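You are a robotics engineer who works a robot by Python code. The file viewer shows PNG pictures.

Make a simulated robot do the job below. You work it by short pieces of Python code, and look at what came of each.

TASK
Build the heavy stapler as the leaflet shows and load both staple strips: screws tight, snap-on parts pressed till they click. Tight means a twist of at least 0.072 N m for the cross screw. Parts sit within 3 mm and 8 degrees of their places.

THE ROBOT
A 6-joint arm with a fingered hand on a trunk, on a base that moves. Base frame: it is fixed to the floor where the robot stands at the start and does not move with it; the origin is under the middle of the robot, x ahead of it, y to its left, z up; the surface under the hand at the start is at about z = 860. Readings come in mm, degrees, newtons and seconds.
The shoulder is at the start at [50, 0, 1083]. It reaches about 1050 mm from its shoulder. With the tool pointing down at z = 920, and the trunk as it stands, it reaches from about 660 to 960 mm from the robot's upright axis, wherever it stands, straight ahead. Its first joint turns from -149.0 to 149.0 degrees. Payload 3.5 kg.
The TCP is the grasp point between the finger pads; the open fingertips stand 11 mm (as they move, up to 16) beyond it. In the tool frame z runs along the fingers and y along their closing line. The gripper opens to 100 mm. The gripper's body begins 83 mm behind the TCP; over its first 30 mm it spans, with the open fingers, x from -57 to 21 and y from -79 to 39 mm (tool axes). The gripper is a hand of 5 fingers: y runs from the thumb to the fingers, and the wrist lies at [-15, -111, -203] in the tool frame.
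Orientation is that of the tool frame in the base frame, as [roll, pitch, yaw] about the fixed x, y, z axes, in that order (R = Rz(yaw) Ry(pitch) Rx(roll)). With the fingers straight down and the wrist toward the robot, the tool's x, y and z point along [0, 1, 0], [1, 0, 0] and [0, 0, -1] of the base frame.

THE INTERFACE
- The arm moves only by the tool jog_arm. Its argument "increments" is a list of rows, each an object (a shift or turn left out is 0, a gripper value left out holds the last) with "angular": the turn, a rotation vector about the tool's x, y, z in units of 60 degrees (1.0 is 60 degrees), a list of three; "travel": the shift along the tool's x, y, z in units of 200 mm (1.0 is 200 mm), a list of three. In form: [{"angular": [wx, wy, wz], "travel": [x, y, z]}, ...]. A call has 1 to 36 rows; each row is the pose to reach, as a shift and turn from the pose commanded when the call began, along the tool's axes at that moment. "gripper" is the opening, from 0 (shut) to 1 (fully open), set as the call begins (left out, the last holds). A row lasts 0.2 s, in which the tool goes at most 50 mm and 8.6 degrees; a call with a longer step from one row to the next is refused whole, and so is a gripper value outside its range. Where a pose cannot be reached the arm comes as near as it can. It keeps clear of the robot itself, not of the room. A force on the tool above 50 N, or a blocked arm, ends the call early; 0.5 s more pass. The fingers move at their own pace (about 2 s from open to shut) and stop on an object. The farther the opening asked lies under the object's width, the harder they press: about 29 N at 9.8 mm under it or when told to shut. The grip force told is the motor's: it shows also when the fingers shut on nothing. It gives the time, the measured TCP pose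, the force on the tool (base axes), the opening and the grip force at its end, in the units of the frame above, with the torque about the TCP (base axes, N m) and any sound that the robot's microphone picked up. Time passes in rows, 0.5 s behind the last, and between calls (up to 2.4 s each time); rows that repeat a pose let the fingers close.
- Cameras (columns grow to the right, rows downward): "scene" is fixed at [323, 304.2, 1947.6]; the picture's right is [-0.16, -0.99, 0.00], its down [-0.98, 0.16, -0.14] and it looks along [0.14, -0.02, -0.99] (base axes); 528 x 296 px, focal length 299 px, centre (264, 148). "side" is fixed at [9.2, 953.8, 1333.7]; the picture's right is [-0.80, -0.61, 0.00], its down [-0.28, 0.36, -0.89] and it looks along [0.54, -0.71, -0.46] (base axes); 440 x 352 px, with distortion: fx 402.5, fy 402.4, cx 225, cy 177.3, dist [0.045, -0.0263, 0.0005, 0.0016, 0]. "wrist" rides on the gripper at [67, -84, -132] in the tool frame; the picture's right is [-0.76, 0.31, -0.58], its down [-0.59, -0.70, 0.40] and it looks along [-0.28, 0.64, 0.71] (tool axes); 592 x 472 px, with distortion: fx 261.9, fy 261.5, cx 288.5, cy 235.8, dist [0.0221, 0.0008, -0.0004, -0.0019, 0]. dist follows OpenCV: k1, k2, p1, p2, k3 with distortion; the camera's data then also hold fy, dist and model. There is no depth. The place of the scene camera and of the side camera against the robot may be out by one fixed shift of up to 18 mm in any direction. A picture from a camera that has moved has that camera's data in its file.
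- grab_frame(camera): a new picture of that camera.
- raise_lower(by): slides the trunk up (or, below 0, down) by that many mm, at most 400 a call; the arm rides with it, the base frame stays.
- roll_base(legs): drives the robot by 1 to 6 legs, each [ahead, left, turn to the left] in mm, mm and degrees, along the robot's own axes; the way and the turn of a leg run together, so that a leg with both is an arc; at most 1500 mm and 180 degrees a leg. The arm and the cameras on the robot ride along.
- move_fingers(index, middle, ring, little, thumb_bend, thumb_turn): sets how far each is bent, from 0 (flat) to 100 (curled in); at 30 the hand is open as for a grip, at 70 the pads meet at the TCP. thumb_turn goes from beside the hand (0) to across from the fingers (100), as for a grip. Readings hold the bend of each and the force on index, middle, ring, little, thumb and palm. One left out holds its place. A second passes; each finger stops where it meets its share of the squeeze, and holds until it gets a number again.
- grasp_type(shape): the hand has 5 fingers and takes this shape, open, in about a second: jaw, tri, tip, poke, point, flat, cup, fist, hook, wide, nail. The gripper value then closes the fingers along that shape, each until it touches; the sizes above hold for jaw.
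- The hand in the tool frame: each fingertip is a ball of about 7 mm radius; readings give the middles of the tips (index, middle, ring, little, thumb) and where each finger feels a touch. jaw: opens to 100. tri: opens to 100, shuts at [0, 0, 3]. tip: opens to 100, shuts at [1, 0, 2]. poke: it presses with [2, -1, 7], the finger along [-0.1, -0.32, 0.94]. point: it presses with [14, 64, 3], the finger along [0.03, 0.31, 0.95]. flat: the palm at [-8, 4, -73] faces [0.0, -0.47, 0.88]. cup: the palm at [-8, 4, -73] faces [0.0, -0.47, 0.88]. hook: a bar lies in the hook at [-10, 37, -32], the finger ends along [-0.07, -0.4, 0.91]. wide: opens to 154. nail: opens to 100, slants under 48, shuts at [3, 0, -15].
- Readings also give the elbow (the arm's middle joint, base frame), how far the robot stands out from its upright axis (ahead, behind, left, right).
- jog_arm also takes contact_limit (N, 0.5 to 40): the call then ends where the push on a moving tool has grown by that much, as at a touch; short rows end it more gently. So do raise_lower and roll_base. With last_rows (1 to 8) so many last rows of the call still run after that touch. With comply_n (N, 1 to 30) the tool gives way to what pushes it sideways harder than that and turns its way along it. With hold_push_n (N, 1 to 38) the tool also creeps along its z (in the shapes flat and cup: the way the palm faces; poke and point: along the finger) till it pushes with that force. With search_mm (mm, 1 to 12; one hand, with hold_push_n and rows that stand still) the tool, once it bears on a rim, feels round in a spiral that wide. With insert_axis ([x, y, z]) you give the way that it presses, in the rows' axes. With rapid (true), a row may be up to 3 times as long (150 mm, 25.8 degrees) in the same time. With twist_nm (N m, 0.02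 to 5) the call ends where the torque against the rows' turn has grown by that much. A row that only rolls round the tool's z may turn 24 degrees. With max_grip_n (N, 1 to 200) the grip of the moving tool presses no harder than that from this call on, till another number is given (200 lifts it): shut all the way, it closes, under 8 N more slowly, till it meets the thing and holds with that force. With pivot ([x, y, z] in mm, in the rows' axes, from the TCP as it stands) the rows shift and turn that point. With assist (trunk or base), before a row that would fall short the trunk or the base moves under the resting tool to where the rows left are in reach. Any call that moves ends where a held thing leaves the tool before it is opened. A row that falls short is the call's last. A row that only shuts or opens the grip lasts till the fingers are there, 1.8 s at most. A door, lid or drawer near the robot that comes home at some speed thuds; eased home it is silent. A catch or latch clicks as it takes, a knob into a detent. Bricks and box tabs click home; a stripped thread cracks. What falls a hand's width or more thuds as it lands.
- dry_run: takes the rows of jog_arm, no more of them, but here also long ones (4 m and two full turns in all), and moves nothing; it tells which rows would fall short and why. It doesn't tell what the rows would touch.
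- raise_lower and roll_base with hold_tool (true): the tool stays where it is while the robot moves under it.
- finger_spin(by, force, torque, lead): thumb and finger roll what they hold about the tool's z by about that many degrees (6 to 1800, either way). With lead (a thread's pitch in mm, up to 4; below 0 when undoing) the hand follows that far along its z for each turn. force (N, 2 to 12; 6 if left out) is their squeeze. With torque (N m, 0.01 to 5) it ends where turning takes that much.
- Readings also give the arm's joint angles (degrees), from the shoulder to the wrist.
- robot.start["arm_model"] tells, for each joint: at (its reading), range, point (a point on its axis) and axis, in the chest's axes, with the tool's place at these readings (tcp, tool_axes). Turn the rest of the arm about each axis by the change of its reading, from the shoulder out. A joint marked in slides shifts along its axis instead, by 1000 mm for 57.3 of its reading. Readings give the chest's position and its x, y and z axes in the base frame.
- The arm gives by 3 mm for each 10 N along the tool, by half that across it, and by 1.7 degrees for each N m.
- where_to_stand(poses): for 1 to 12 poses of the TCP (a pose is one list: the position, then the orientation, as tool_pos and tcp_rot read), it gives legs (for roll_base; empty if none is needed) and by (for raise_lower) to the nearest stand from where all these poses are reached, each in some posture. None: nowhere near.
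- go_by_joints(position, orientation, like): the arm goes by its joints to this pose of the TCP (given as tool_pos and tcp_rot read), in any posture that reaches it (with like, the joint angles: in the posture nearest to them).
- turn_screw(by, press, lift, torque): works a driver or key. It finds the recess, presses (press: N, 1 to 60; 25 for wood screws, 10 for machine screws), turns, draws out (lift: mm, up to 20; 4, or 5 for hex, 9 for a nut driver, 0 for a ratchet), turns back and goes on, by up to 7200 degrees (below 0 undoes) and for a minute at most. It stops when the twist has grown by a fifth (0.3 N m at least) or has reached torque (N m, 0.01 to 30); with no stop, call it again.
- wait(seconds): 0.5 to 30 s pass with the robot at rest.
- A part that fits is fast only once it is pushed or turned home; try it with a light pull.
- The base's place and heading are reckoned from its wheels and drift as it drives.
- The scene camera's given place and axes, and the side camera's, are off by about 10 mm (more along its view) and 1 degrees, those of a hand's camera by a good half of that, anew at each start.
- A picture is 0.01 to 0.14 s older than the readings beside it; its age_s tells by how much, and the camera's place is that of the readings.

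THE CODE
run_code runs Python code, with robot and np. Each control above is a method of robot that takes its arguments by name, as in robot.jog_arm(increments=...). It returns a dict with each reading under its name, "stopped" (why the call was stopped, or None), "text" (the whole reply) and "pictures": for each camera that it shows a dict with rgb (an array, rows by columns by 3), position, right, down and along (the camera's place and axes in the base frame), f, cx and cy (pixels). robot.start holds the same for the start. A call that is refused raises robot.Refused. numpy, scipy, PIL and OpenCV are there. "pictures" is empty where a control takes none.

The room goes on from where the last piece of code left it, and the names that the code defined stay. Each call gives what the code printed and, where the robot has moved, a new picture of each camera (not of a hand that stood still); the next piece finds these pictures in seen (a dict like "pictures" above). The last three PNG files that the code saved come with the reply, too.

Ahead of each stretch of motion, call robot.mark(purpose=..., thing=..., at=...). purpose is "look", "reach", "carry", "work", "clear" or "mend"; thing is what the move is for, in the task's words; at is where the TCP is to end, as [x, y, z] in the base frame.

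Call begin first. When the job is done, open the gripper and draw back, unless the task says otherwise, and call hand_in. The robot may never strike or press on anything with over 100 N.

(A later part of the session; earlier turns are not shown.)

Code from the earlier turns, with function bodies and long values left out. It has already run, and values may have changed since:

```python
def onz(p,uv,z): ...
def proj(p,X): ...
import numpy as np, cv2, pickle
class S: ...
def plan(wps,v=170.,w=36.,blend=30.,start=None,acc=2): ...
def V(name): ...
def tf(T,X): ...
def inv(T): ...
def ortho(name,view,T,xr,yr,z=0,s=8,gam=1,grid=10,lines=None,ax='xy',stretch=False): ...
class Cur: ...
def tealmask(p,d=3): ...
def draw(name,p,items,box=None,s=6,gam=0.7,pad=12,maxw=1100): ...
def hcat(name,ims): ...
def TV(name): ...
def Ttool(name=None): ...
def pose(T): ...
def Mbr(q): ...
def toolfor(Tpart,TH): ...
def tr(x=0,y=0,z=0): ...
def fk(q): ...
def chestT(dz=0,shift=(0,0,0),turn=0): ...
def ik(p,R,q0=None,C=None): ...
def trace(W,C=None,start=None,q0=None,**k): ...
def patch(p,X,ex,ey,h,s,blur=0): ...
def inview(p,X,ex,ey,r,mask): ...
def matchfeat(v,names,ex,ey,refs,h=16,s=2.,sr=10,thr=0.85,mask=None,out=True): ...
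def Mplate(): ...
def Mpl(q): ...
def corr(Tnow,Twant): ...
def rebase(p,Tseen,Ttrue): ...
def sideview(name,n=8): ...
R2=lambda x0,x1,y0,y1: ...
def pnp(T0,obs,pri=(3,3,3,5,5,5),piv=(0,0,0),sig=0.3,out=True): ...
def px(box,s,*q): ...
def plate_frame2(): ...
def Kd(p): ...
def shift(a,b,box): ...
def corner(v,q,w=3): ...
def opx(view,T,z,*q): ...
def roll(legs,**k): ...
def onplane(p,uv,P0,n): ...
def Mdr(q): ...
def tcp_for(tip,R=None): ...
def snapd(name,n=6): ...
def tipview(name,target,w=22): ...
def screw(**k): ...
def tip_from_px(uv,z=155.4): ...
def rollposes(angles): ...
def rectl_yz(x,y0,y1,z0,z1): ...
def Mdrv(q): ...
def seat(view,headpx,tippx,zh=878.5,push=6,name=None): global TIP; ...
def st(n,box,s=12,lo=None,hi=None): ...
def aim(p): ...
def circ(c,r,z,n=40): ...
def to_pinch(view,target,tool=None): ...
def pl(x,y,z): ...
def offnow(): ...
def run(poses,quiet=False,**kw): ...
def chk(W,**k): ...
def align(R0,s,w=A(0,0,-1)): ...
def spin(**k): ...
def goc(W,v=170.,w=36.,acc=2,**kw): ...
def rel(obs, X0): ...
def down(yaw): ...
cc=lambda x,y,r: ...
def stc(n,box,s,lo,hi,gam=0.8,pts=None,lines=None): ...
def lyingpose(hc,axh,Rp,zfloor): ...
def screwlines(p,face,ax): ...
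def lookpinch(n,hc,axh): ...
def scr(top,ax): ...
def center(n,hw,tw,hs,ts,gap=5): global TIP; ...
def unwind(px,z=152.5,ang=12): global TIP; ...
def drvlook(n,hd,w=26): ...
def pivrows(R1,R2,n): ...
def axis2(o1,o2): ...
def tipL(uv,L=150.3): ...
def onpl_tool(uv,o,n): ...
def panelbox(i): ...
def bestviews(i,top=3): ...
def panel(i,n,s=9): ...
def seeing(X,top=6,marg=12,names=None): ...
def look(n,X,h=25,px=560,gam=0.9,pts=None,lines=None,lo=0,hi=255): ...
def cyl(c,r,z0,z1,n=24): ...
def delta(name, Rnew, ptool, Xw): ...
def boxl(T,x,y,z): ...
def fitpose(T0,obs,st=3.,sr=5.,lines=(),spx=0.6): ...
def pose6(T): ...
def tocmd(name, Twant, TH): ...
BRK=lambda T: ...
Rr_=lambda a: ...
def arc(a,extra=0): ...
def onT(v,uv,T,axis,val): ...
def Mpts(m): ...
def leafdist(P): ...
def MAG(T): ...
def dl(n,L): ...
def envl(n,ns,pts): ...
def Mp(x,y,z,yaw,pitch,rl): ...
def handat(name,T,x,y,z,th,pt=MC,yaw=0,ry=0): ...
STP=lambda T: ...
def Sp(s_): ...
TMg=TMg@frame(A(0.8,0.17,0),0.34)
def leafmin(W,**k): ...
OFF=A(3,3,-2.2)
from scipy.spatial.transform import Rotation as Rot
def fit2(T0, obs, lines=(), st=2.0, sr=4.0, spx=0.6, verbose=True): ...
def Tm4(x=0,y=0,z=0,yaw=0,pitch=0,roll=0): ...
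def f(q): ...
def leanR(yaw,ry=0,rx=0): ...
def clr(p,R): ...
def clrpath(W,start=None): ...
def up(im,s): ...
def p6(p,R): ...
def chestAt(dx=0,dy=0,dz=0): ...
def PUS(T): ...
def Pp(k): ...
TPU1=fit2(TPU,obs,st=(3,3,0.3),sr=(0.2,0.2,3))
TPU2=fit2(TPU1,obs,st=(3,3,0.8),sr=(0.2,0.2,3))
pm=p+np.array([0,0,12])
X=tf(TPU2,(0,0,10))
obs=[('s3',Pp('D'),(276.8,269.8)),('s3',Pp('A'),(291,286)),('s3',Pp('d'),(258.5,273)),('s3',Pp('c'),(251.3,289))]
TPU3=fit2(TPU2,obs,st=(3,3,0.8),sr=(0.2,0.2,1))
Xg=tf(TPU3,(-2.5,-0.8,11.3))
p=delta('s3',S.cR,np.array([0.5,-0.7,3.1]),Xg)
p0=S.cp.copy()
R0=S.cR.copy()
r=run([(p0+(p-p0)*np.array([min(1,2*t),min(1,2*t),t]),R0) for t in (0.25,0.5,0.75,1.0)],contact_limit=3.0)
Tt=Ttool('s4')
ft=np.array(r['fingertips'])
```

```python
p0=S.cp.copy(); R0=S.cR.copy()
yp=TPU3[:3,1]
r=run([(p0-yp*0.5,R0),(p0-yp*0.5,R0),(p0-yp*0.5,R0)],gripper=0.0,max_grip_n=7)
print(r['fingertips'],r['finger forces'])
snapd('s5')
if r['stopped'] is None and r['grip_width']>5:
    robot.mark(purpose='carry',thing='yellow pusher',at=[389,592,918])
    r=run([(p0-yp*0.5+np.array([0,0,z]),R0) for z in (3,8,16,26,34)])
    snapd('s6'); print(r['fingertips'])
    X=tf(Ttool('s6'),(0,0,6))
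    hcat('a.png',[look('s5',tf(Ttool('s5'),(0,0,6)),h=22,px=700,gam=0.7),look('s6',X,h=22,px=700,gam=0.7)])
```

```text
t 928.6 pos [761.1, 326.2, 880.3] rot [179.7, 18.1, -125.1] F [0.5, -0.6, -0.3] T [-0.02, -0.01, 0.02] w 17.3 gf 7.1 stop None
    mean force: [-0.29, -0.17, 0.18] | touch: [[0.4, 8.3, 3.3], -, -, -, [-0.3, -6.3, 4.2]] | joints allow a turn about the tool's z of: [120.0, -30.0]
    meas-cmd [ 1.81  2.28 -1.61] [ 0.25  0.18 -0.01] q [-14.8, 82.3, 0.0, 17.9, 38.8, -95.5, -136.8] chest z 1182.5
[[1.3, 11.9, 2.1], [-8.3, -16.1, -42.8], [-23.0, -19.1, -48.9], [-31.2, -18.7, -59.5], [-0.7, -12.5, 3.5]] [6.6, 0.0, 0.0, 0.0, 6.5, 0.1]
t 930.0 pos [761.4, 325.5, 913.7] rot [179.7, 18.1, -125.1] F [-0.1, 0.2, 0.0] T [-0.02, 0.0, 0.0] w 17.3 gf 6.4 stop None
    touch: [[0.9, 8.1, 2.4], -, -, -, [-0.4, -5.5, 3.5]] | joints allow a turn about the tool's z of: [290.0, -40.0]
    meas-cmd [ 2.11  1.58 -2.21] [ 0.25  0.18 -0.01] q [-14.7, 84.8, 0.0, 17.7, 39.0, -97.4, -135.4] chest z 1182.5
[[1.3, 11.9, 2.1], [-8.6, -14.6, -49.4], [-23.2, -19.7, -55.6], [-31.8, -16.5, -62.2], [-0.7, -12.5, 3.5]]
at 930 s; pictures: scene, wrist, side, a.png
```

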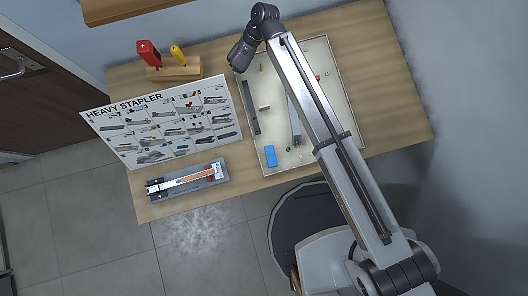

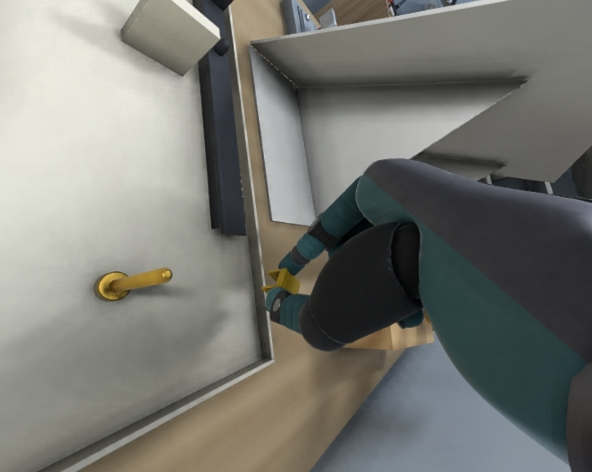

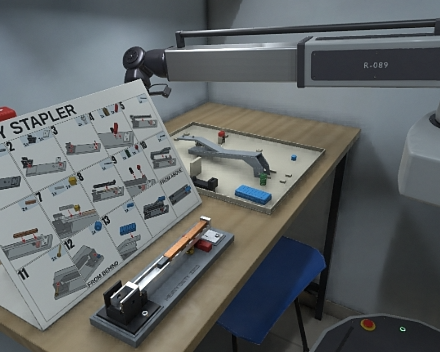

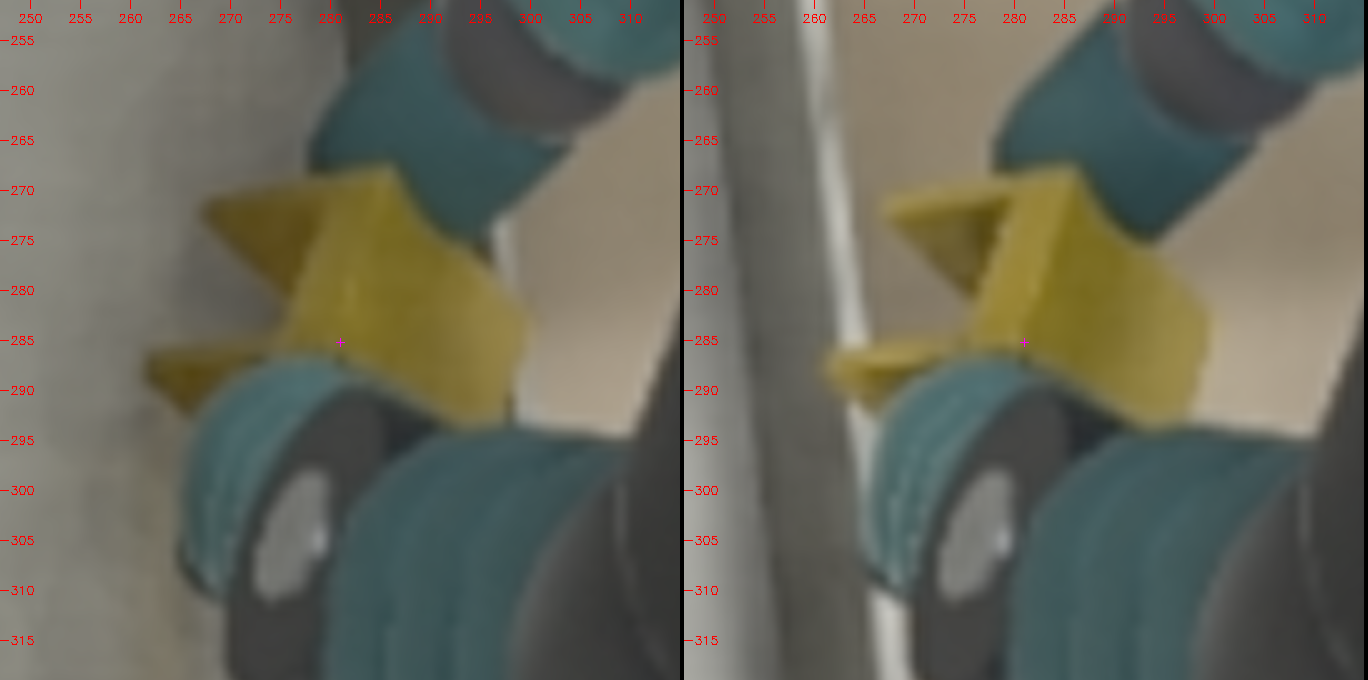

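```python
T0=Ttool('s6')@inv(Ttool('s5'))@TPU3
obs=[('s6',Pp('D'),(286.2,267.3)),('s6',Pp('A'),(300,283)),('s6',Pp('d'),(266.5,271.2)),('s6',Pp('c'),(260.8,288.3)),('s6',Pp('C'),(280.7,286))]
T1=fit2(T0,obs,[('s6',Pp('A'),Pp('B'),(298.3,292))],st=(1.5,1.0,1.0),sr=(2,2,3))
THP=inv(Ttool('s6'))@T1; print(THP.round(2))
Tw=TMg@Tm4(90,-1.2,30,yaw=0.45)
p,R=tocmd('s6',Tw,THP); print(p,Rot.from_matrix(R).as_euler('xyz',degrees=True))
W=[(np.array([735,300,965.]),leanR(135,-12)),(np.array([600,255,985.]),leanR(110,0)),(np.array([490,320,980.]),leanR(100,8)),(np.array([455,440,975.]),leanR(75,4)),(np.array([415,545,965.]),leanR(35,-8)),(p,R)]
print(clrpath(W)); Q=trace(W)
hcat('a.png',[look('s6',tf(T1,(0,0,8)),h=18,px=700,lines=PUS(T1))])
```

```text
dq [-0.95  0.19  0.39 -2.69  1.24  2.77] sd [0.65 0.57 0.65 1.07 1.08 1.1 ] res [-0.3  0.2  0.1  0.1  0.9 -0.2  0.2  0.3 -0.4 -0.2 -0.5]
[[-0.94  0.06 -0.33  1.7 ]
 [ 0.05  1.    0.05  0.03]
 [ 0.33  0.03 -0.94 14.32]
 [ 0.    0.    0.    1.  ]]
[382.98 596.91 944.31] [177.13  19.3   95.03]
{'dmin': np.int64(490), 'dmax': np.int64(781), 'wrist': np.int64(182), 'cam': np.int64(198), 'hand': np.int64(21), 'icam': 3, 'n': 26}
n 26 min [ -72.7   85.6    0.     0.5  -43.7  -98.  -133.3] max [-13.3  90.3   0.   17.1  38.6 -53.1  63.8] end [-72.7  85.9   0.    9.7 -43.7 -86.6  63.8] bad []
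at 930 s; pictures: a.png
```

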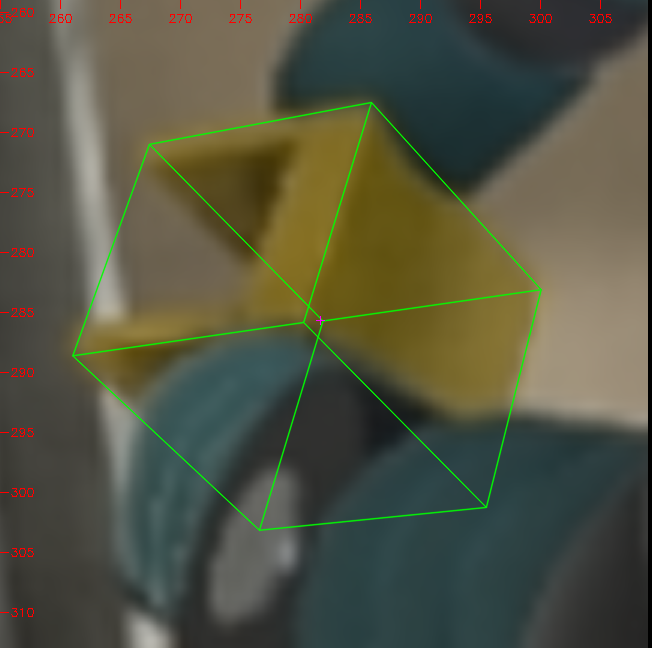

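```python
THP=THP@Tm4(roll=1.0)
THP[:3,3]=(inv(Ttool('s6'))@np.r_[tf(T1,(0,0,11)),1])[:3]-THP[:3,:3]@np.array([0,0,11.])
p,R=tocmd('s6',Tw,THP)
W=[(np.array([735,300,970.]),leanR(135,-12)),(np.array([600,255,1000.]),leanR(110,0)),(np.array([490,315,1008.]),leanR(100,8)),(np.array([453,440,1000.]),leanR(75,5)),(np.array([410,548,975.]),leanR(35,-8)),(p,R)]
print(clrpath(W)); Q=trace(W)
robot.mark(purpose='carry',thing='yellow pusher',at=[float(x) for x in p+OFF-np.array([0,0,24])])
r=goc(W,v=180,w=40)
snapd('s7')
T2=Ttool('s7')@THP; print(pose6(inv(TMg)@T2))
a=ortho('o.png','s7',TMg,(10,150),(-25,25),z=13.6,s=8)
hcat('a.png',[look('s7',tf(T2,(0,0,0)),h=35,px=800,lines=PUS(T2)+MAG(TMg))])
```

```text
{'dmin': np.int64(490), 'dmax': np.int64(781), 'wrist': np.int64(182), 'cam': np.int64(197), 'hand': np.int64(27), 'icam': 3, 'n': 26}
n 26 min [ -72.4   85.6    0.     0.5  -42.8  -98.4 -133.3] max [-13.3  92.6   0.   17.2  38.6 -55.1  63.2] end [-72.4  86.1   0.    9.7 -42.8 -86.8  63.2] bad []
t 932.2 pos [598.4, 266.5, 997.7] rot [179.5, 0.1, -159.7] F [0.3, 0.8, -0.2] T [0.02, -0.01, -0.03] w 17.3 gf 6.6 stop None
    touch: [[1.8, 7.9, 3.3], -, -, -, [-0.3, -6.2, 2.4]] | out of reach, approached as far as the arm can: row 8 (row 8: the arm would meet the robot's body; short by 26.0 mm and 4.0 degrees) | joints allow a turn about the tool's z of: [70.0, -40.0]
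    meas-cmd [ 3.   3.  -2.2] [0. 0. 0.] q [-13.8, 91.6, 0.0, 7.1, 37.4, -95.1, -94.1] chest z 1182.5
[445.15 160.04  88.25  -0.94  18.93 105.09]
at 932 s; pictures: scene, wrist, side, o.png, a.png
```

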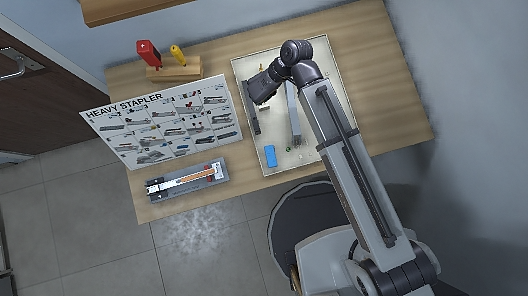

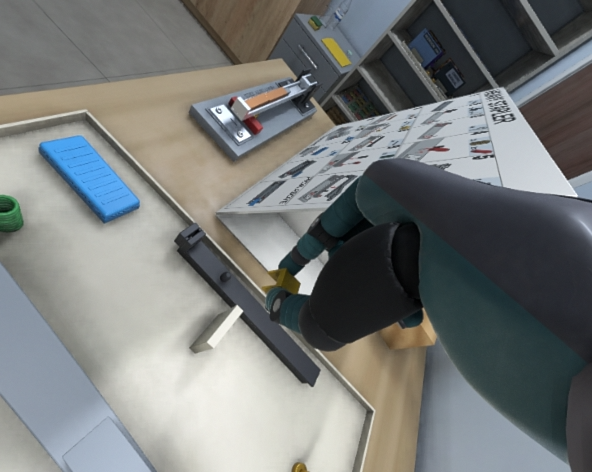

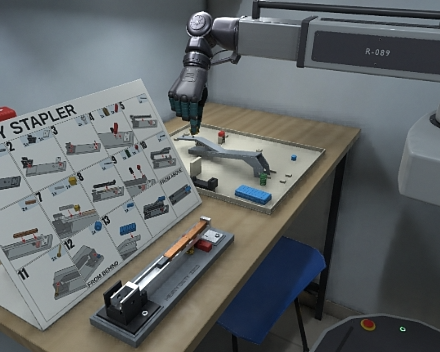

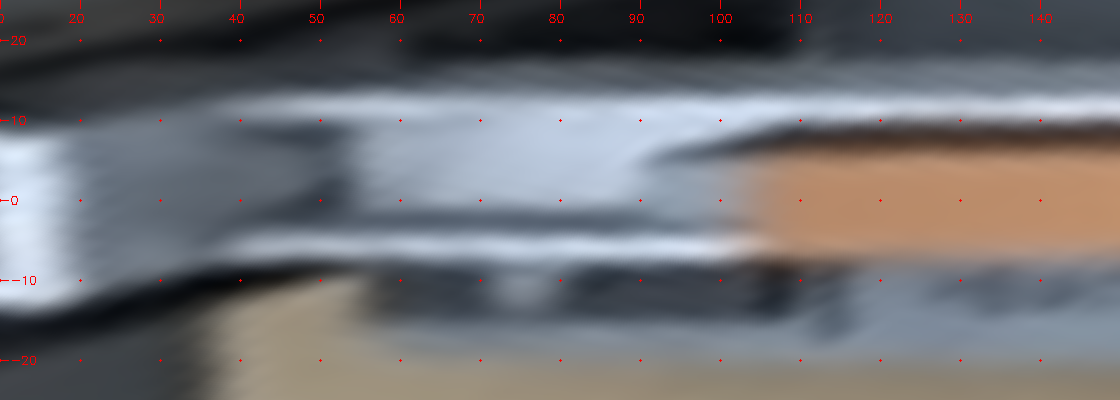

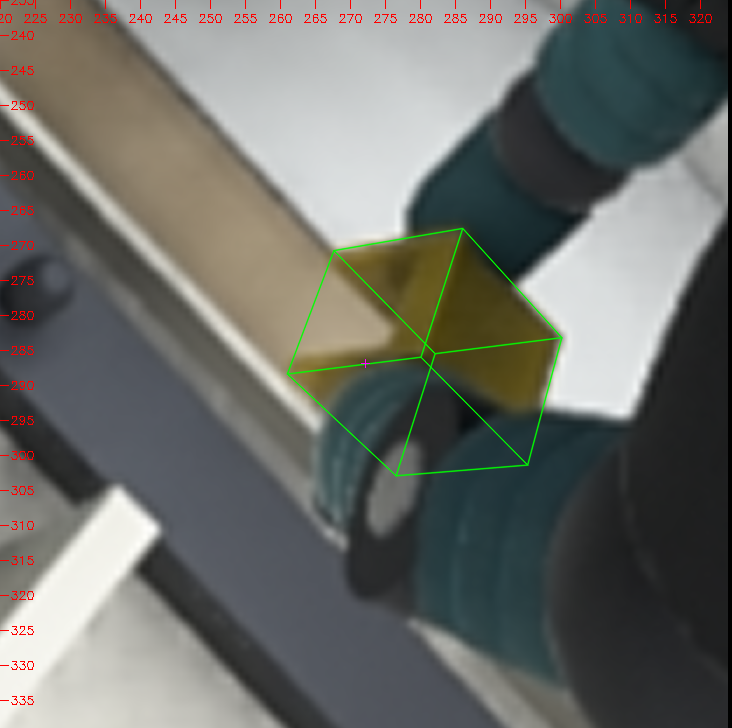

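```python
p,R=tocmd('s7',Tw,THP)
for zz in (985,975,965):
    W=[(np.array([540,280,zz]),leanR(104,4)),(np.array([485,320,zz]),leanR(100,8)),(np.array([448,440,zz]),leanR(78,6)),(np.array([407,548,min(zz,972)]),leanR(35,-8)),(p,R)]
    print(zz,clrpath(W)); Q=trace(W); print(chk(W))
```

```text
985 {'dmin': np.int64(490), 'dmax': np.int64(649), 'wrist': np.int64(187), 'cam': np.int64(211), 'hand': np.int64(25), 'icam': 4, 'n': 21}
n 21 min [-72.3  86.1   0.    0.5 -42.5 -94.8 -92.7] max [-14.2  91.7   0.    9.7  37.6 -54.5  63.2] end [-72.3  86.1   0.    9.7 -42.5 -86.7  63.2] bad []
True
975 {'dmin': np.int64(490), 'dmax': np.int64(649), 'wrist': np.int64(183), 'cam': np.int64(206), 'hand': np.int64(23), 'icam': 5, 'n': 21}
n 21 min [-72.3  86.1   0.    0.5 -42.5 -94.7 -92.9] max [-14.1  91.5   0.    9.7  37.6 -54.   63.2] end [-72.3  86.1   0.    9.7 -42.5 -86.7  63.2] bad []
True
965 {'dmin': np.int64(490), 'dmax': np.int64(649), 'wrist': np.int64(178), 'cam': np.int64(201), 'hand': np.int64(20), 'icam': 5, 'n': 21}
n 21 min [-72.3  86.1   0.    0.5 -42.5 -94.6 -93. ] max [-14.1  91.4   0.    9.7  37.7 -53.   63.2] end [-72.3  86.1   0.    9.7 -42.5 -86.7  63.2] bad []
True
at 932 s; pictures: none, as the robot has not moved
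```

```python
zz=978
W=[(np.array([540,275,zz]),leanR(104,4)),(np.array([483,312,zz]),leanR(100,8)),(np.array([448,440,zz]),leanR(78,6)),(np.array([407,548,972]),leanR(35,-8)),(p,R)]
if chk(W):
    r=goc(W,v=180,w=40)
    snapd('s8')
    T2=Ttool('s8')@THP; print(pose6(inv(TMg)@T2))
    a=ortho('o.png','s8',TMg,(10,150),(-25,25),z=13.6,s=8)
    hcat('a.png',[look('s8',tf(T2,(0,0,0)),h=35,px=800,lines=PUS(T2)+MAG(TMg))])
```

```text
t 932.9 pos [596.4, 268.9, 997.2] rot [179.5, 0.1, -159.7] F [-0.1, 0.3, 0.7] T [-0.02, -0.02, 0.0] w 17.8 gf 6.5 stop None
    touch: [[2.4, 7.8, 2.4], -, -, -, [1.2, -6.0, 2.9]] | out of reach, approached as far as the arm can: row 1 (row 1: the arm would meet the robot's body; short by 6.0 mm and 1.0 degrees) | joints allow a turn about the tool's z of: [70.0, -40.0]
    meas-cmd [ 3.   3.  -2.2] [0. 0. 0.] q [-14.0, 91.4, 0.0, 7.0, 37.5, -94.9, -94.0] chest z 1182.5
[442.84 158.11  87.46  -0.99  18.97 105.1 ]
at 933 s; pictures: scene, wrist, side, o.png, a.png
```

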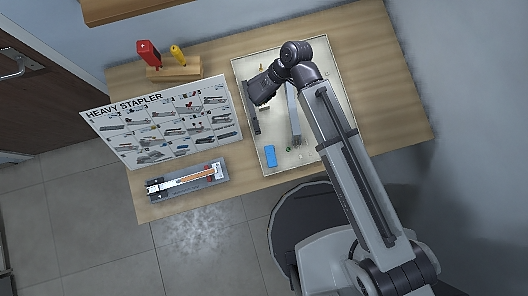

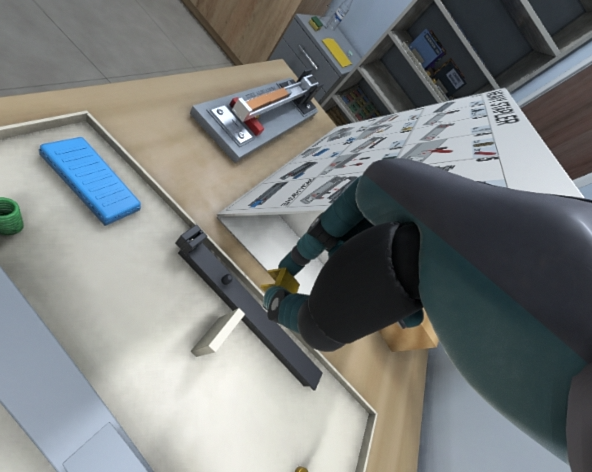

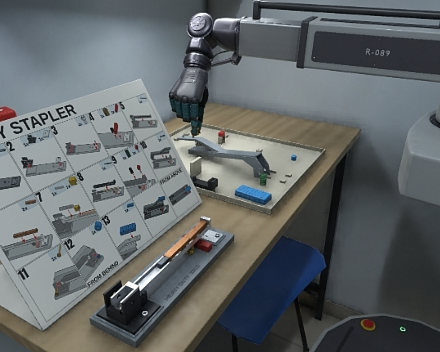

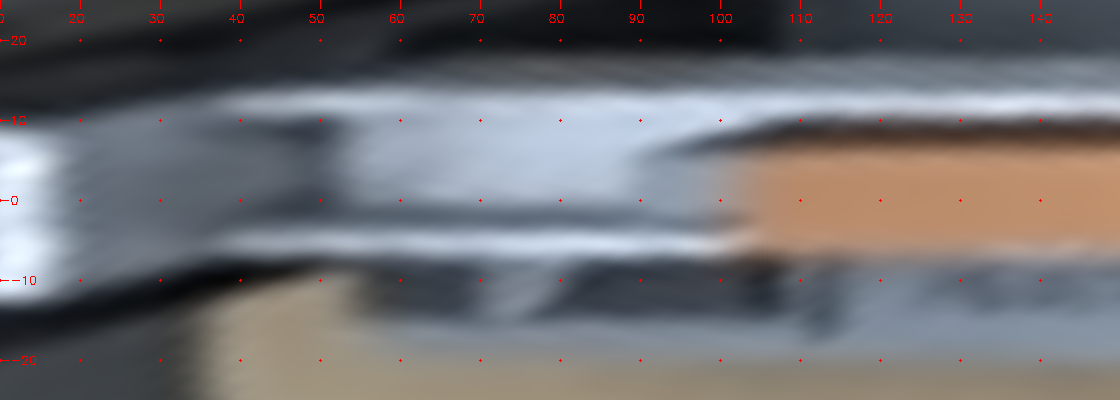

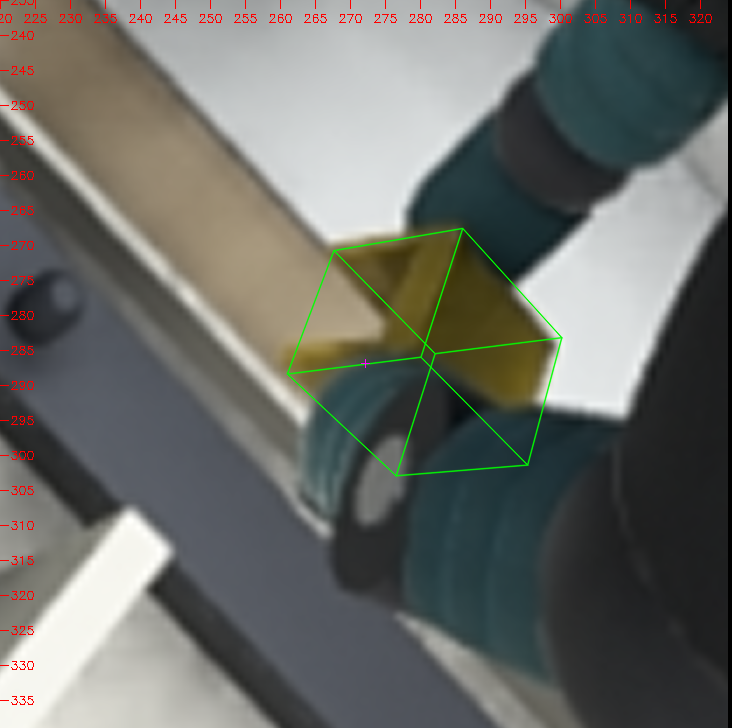

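```python
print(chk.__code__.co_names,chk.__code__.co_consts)
def rowsof(P):
    rows=[]
    for q in P:
        p_,R_=q[0],q[1]
        rows.append(dict(travel=[float(x) for x in S.cR.T@(np.array(p_)-S.cp)/200],angular=[float(x) for x in np.degrees(Rot.from_matrix(S.cR.T@R_).as_rotvec())/60]))
    return rows
def dry(W,**k):
    P=plan(W,**k); rows=rowsof(P)
    if len(rows)>36: rows=[rows[int(i)] for i in np.linspace(0,len(rows)-1,36)]
    d=robot.dry_run(increments=rows); return d['text']
print(dry(W))
Q=trace(W); print(Q[:10])
```

```text
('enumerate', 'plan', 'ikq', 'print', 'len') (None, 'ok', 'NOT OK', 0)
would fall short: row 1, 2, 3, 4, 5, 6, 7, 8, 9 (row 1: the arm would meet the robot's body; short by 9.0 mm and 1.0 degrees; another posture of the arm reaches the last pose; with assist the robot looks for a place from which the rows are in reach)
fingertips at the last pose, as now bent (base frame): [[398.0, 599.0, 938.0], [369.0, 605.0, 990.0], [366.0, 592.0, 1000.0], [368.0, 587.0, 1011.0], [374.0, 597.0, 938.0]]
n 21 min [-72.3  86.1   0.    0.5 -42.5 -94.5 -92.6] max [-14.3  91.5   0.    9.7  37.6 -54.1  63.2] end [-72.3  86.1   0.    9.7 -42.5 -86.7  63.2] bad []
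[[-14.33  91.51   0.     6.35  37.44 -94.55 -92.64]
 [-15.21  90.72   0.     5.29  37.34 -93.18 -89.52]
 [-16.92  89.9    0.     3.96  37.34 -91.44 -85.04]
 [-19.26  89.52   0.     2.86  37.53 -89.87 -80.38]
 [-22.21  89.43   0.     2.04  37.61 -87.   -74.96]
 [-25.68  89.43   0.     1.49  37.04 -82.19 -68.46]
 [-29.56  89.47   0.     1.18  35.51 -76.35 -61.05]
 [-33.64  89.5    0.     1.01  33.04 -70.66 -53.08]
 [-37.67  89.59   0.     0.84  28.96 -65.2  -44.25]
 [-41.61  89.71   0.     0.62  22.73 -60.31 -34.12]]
at 933 s; pictures: scene, wrist, side
```

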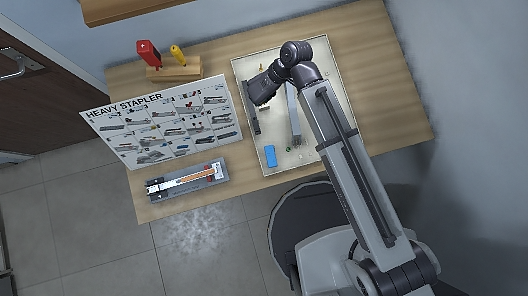

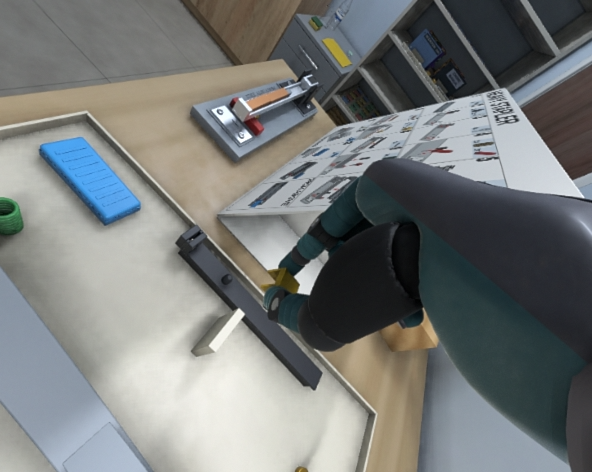

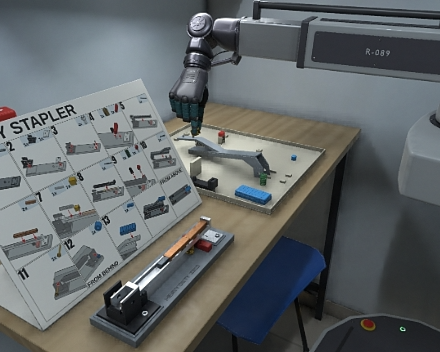

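```python
c=S.cp.copy()
tests={'lean':[(c+np.array([0,0,0.]),leanR(110,-12))],'down':[(c+np.array([0,0,-25.]),S.cR)],'back':[(c+np.array([-40,0,0.]),S.cR)],'yaw':[(c,leanR(85,0))],
'A':[(np.array([560,275,978]),leanR(95,-8)),(np.array([510,312,978]),leanR(85,-3))],
'B':[(np.array([590,270,975]),leanR(100,-10)),(np.array([520,290,975]),leanR(90,-4)),(np.array([485,320,978]),leanR(95,2)),(np.array([448,440,zz]),leanR(78,6)),(np.array([407,548,972]),leanR(35,-8)),(p,R)]}
for k,W_ in tests.items(): print(k,dry(W_).split('\n')[0][:200], clrpath(W_))
```

```text
lean every row is in reach {'dmin': np.int64(557), 'dmax': np.int64(593), 'wrist': np.int64(215), 'cam': np.int64(215), 'hand': np.int64(29), 'icam': 0, 'n': 4}
down every row is in reach {'dmin': np.int64(599), 'dmax': np.int64(599), 'wrist': np.int64(205), 'cam': np.int64(208), 'hand': np.int64(28), 'icam': 2, 'n': 3}
back would fall short: row 2 (row 2: the arm would meet the robot's body; short by 3.0 mm and 0.0 degrees; another posture of the arm reaches the last pose; with assist the robot looks for a place from whi {'dmin': np.int64(561), 'dmax': np.int64(593), 'wrist': np.int64(213), 'cam': np.int64(216), 'hand': np.int64(28), 'icam': 0, 'n': 4}
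yaw every row is in reach {'dmin': np.int64(551), 'dmax': np.int64(596), 'wrist': np.int64(215), 'cam': np.int64(209), 'hand': np.int64(29), 'icam': 5, 'n': 6}
A would fall short: row 7 (row 7: joint 3 at its end (1 is at the shoulder); short by 8.0 mm and 1.0 degrees; the last pose is in reach with the trunk moved by -100.0 mm; with assist the robot looks for {'dmin': np.int64(476), 'dmax': np.int64(591), 'wrist': np.int64(214), 'cam': np.int64(214), 'hand': np.int64(28), 'icam': 0, 'n': 7}
B every row is in reach {'dmin': np.int64(487), 'dmax': np.int64(649), 'wrist': np.int64(197), 'cam': np.int64(212), 'hand': np.int64(28), 'icam': 2, 'n': 22}
at 933 s; pictures: scene, wrist, side
```

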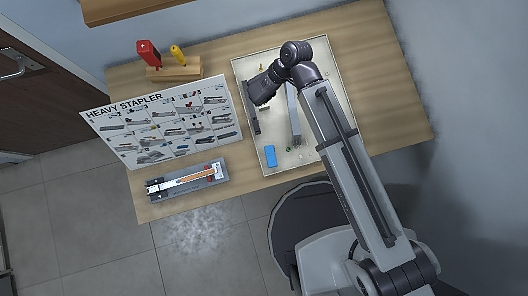

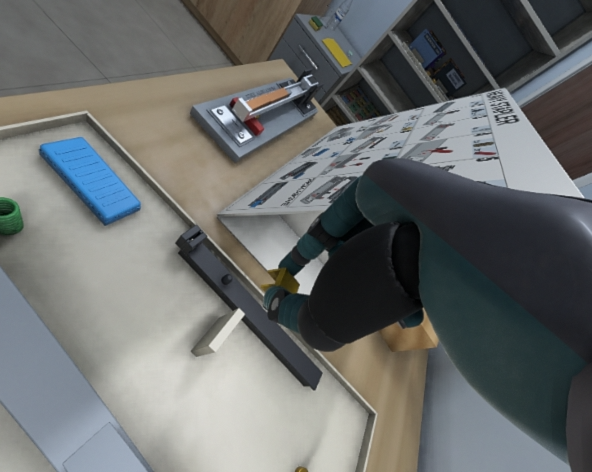

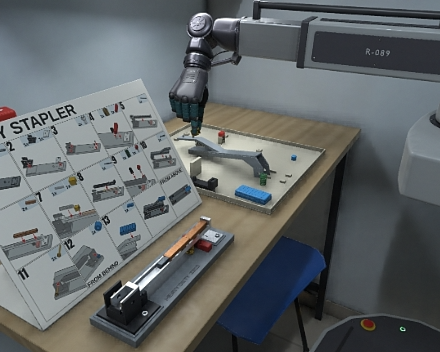

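```python
W=tests['B']
r=goc(W,v=180,w=40)
snapd('s9')
T2=Ttool('s9')@THP; print(pose6(inv(TMg)@T2))
a=ortho('o.png','s9',TMg,(10,150),(-25,25),z=13.6,s=8)
hcat('a.png',[look('s9',tf(T2,(0,0,0)),h=35,px=800,lines=PUS(T2)+MAG(TMg)),look('s9',tf(T2,(0,0,8)),h=18,px=800,gam=0.7)])
```

```text
t 937.5 pos [385.3, 597.1, 941.1] rot [178.6, 19.1, 95.3] F [-0.5, -0.7, 0.2] T [0.01, 0.01, 0.03] w 11.9 gf 6.9 stop None
    touch: [[1.2, 6.9, 3.2], -, -, -, [0.2, -7.1, 3.1]] | joints allow a turn about the tool's z of: [50.0, -110.0]
    meas-cmd [ 2.49  1.67 -3.07] [ 0.03  0.24 -0.11] q [-71.8, 85.9, 0.0, 9.8, -42.2, -86.4, 63.1] chest z 1183.9
[91.2  -2.04 29.21 -0.37  0.03  0.28]
at 937 s; pictures: scene, wrist, side, o.png, a.png
```

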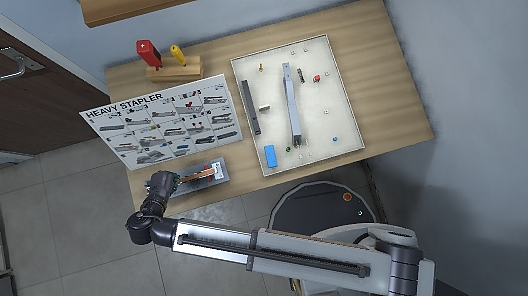

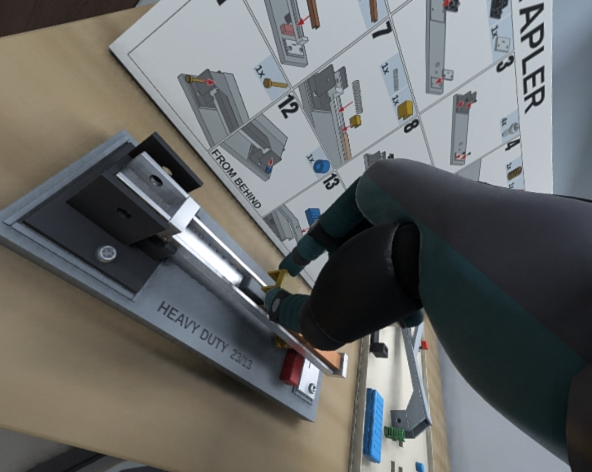

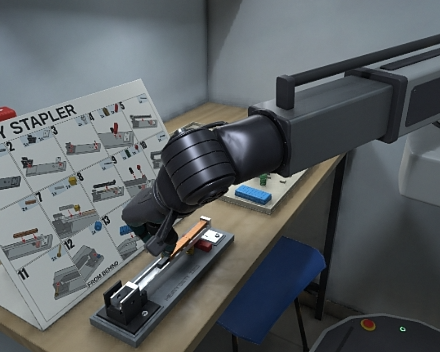

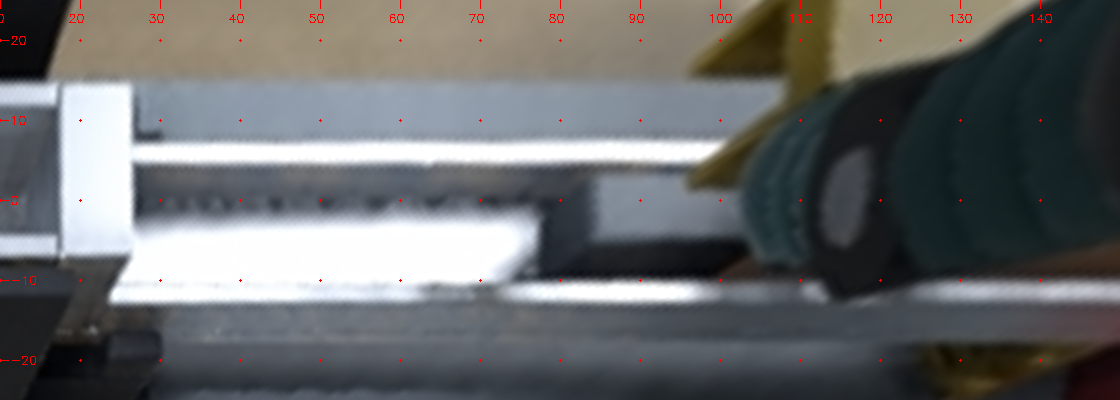

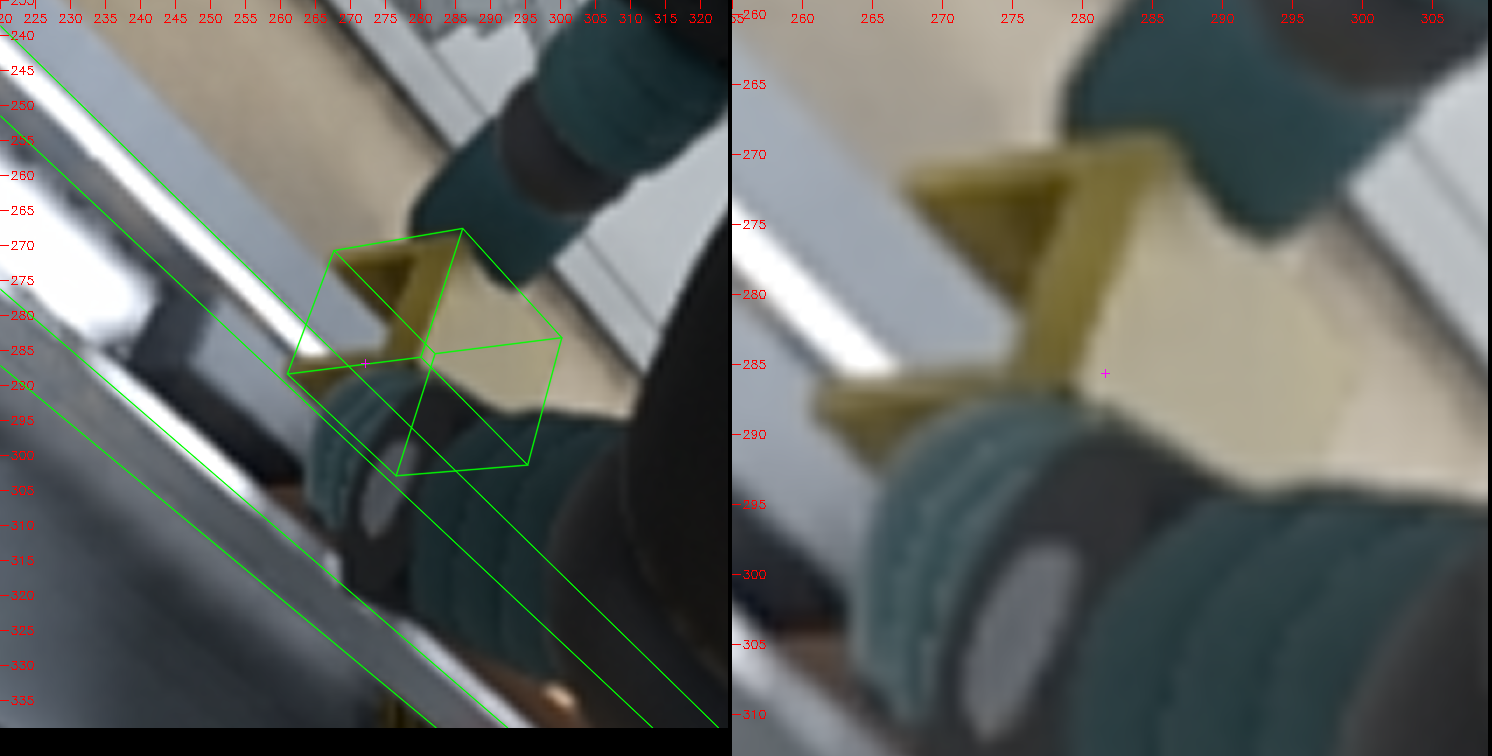

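```python
obs=[('s9',Pp('D'),(286.8,268.3)),('s9',Pp('A'),(300.2,283.5)),('s9',Pp('d'),(266.8,271.5)),('s9',Pp('c'),(260.7,288.5))]
T1=fit2(T2,obs,st=(0.7,0.7,0.5),sr=(1,1,2)); THP=inv(Ttool('s9'))@T1
Tw=TMg@Tm4(92.3,-0.85,15.3,yaw=0.45)
p,R=tocmd('s9',Tw,THP); print(p-S.cp)
r=goc([(p,R)],v=35,w=10)
snapd('s10')
T2=Ttool('s10')@THP; print(pose6(inv(TMg)@T2))
a=ortho('o.png','s10',TMg,(65,115),(-20,20),z=13.6,s=20,grid=5)
hcat('a.png',[look('s10',tf(T2,(-8,0,2)),h=18,px=800,gam=0.7)])
```

```text
dq [ 0.04 -0.3  -0.04 -0.07  0.4   0.  ] sd [0.41 0.36 0.38 0.89 0.87 1.16] res [-0.7 -0.2 -0.1  0.2  0.7 -0.4  0.2  0.3]
[  1.38  -0.71 -13.91]
t 938.7 pos [387.1, 597.6, 928.5] rot [178.0, 19.4, 95.0] F [0.0, 0.3, -1.1] T [-0.03, 0.0, 0.02] w 11.9 gf 6.9 stop None
    touch: [[1.1, 6.7, 2.9], -, -, -, [0.1, -7.0, 3.4]] | joints allow a turn about the tool's z of: [50.0, -120.0]
    meas-cmd [ 2.9   2.88 -1.76] [ 0.15  0.15 -0.37] q [-71.9, 84.6, 0.0, 9.9, -42.9, -85.5, 64.0] chest z 1183.9
[91.29 -0.26 16.23  0.17  0.15  0.19]
at 939 s; pictures: scene, wrist, side, o.png, a.png
```

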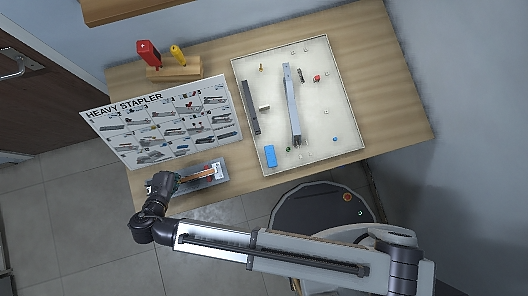

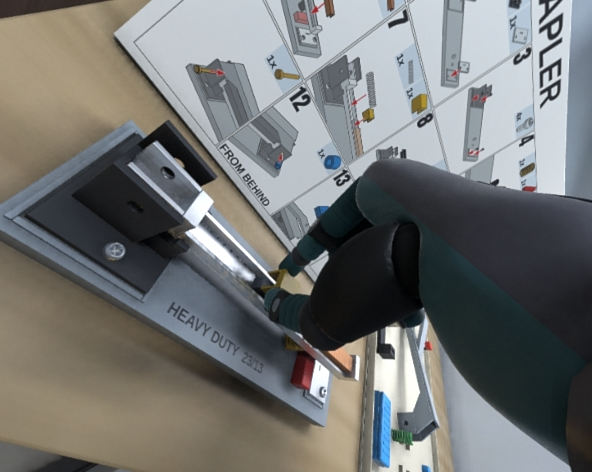

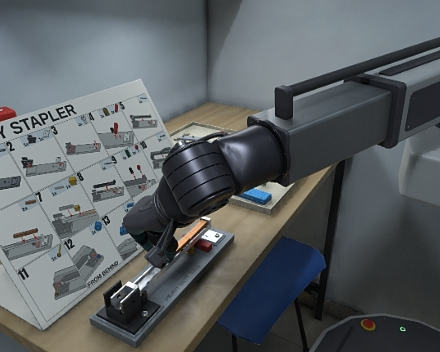

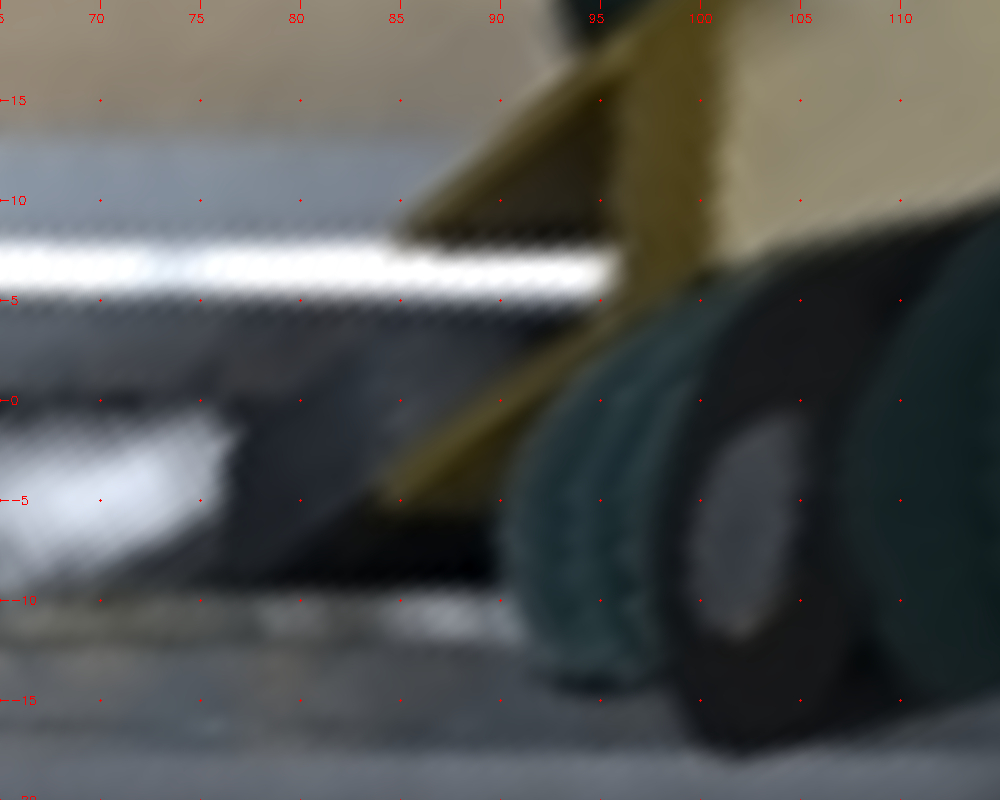

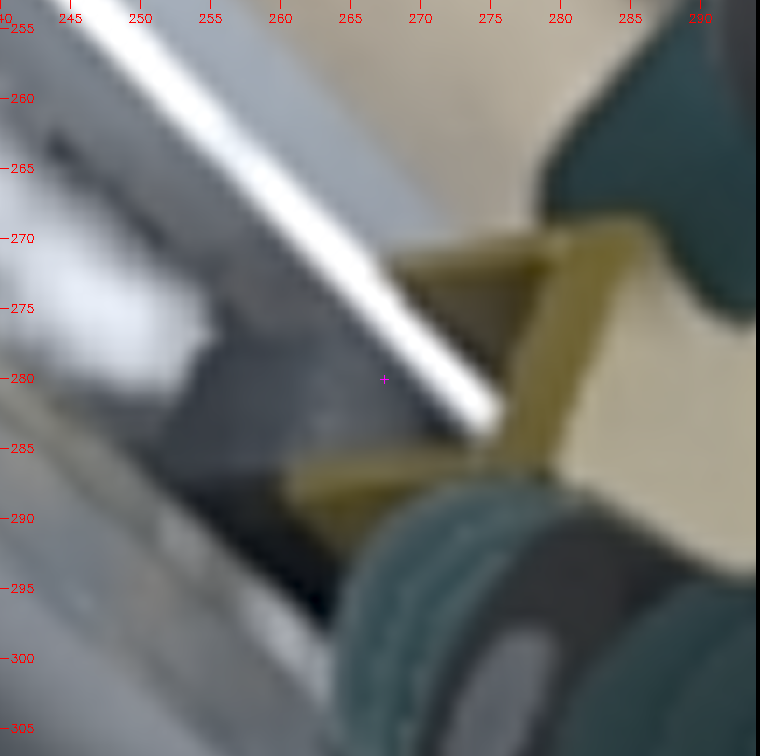

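```python
p0=S.cp.copy(); R0=S.cR.copy()
r=run([(p0+np.array([0,0,-1.2*i]),R0) for i in range(1,11)],contact_limit=1.8)
snapd('s11')
T2=Ttool('s11')@THP; print(pose6(inv(TMg)@T2))
a=ortho('o.png','s11',TMg,(65,115),(-20,20),z=13.6,s=20,grid=5)
hcat('a.png',[look('s11',tf(T2,(-8,0,8)),h=18,px=800,gam=0.7,lines=PUS(T2))])
```

```text
t 940.9 pos [387.1, 597.0, 915.1] rot [178.0, 19.4, 95.0] F [0.2, 0.6, 1.0] T [0.04, -0.02, 0.03] w 11.9 gf 7.4 stop None
    touch: [[0.8, 8.0, 3.3], -, -, -, [0.2, -7.0, 2.4]] | joints allow a turn about the tool's z of: [50.0, -120.0]
    meas-cmd [ 2.9   2.28 -3.16] [ 0.15  0.15 -0.37] q [-71.9, 83.5, 0.0, 9.9, -43.0, -84.7, 64.8] chest z 1183.9
[91.73 -0.47  3.07  0.15  0.14  0.18]
at 941 s; pictures: scene, wrist, side, o.png, a.png
```

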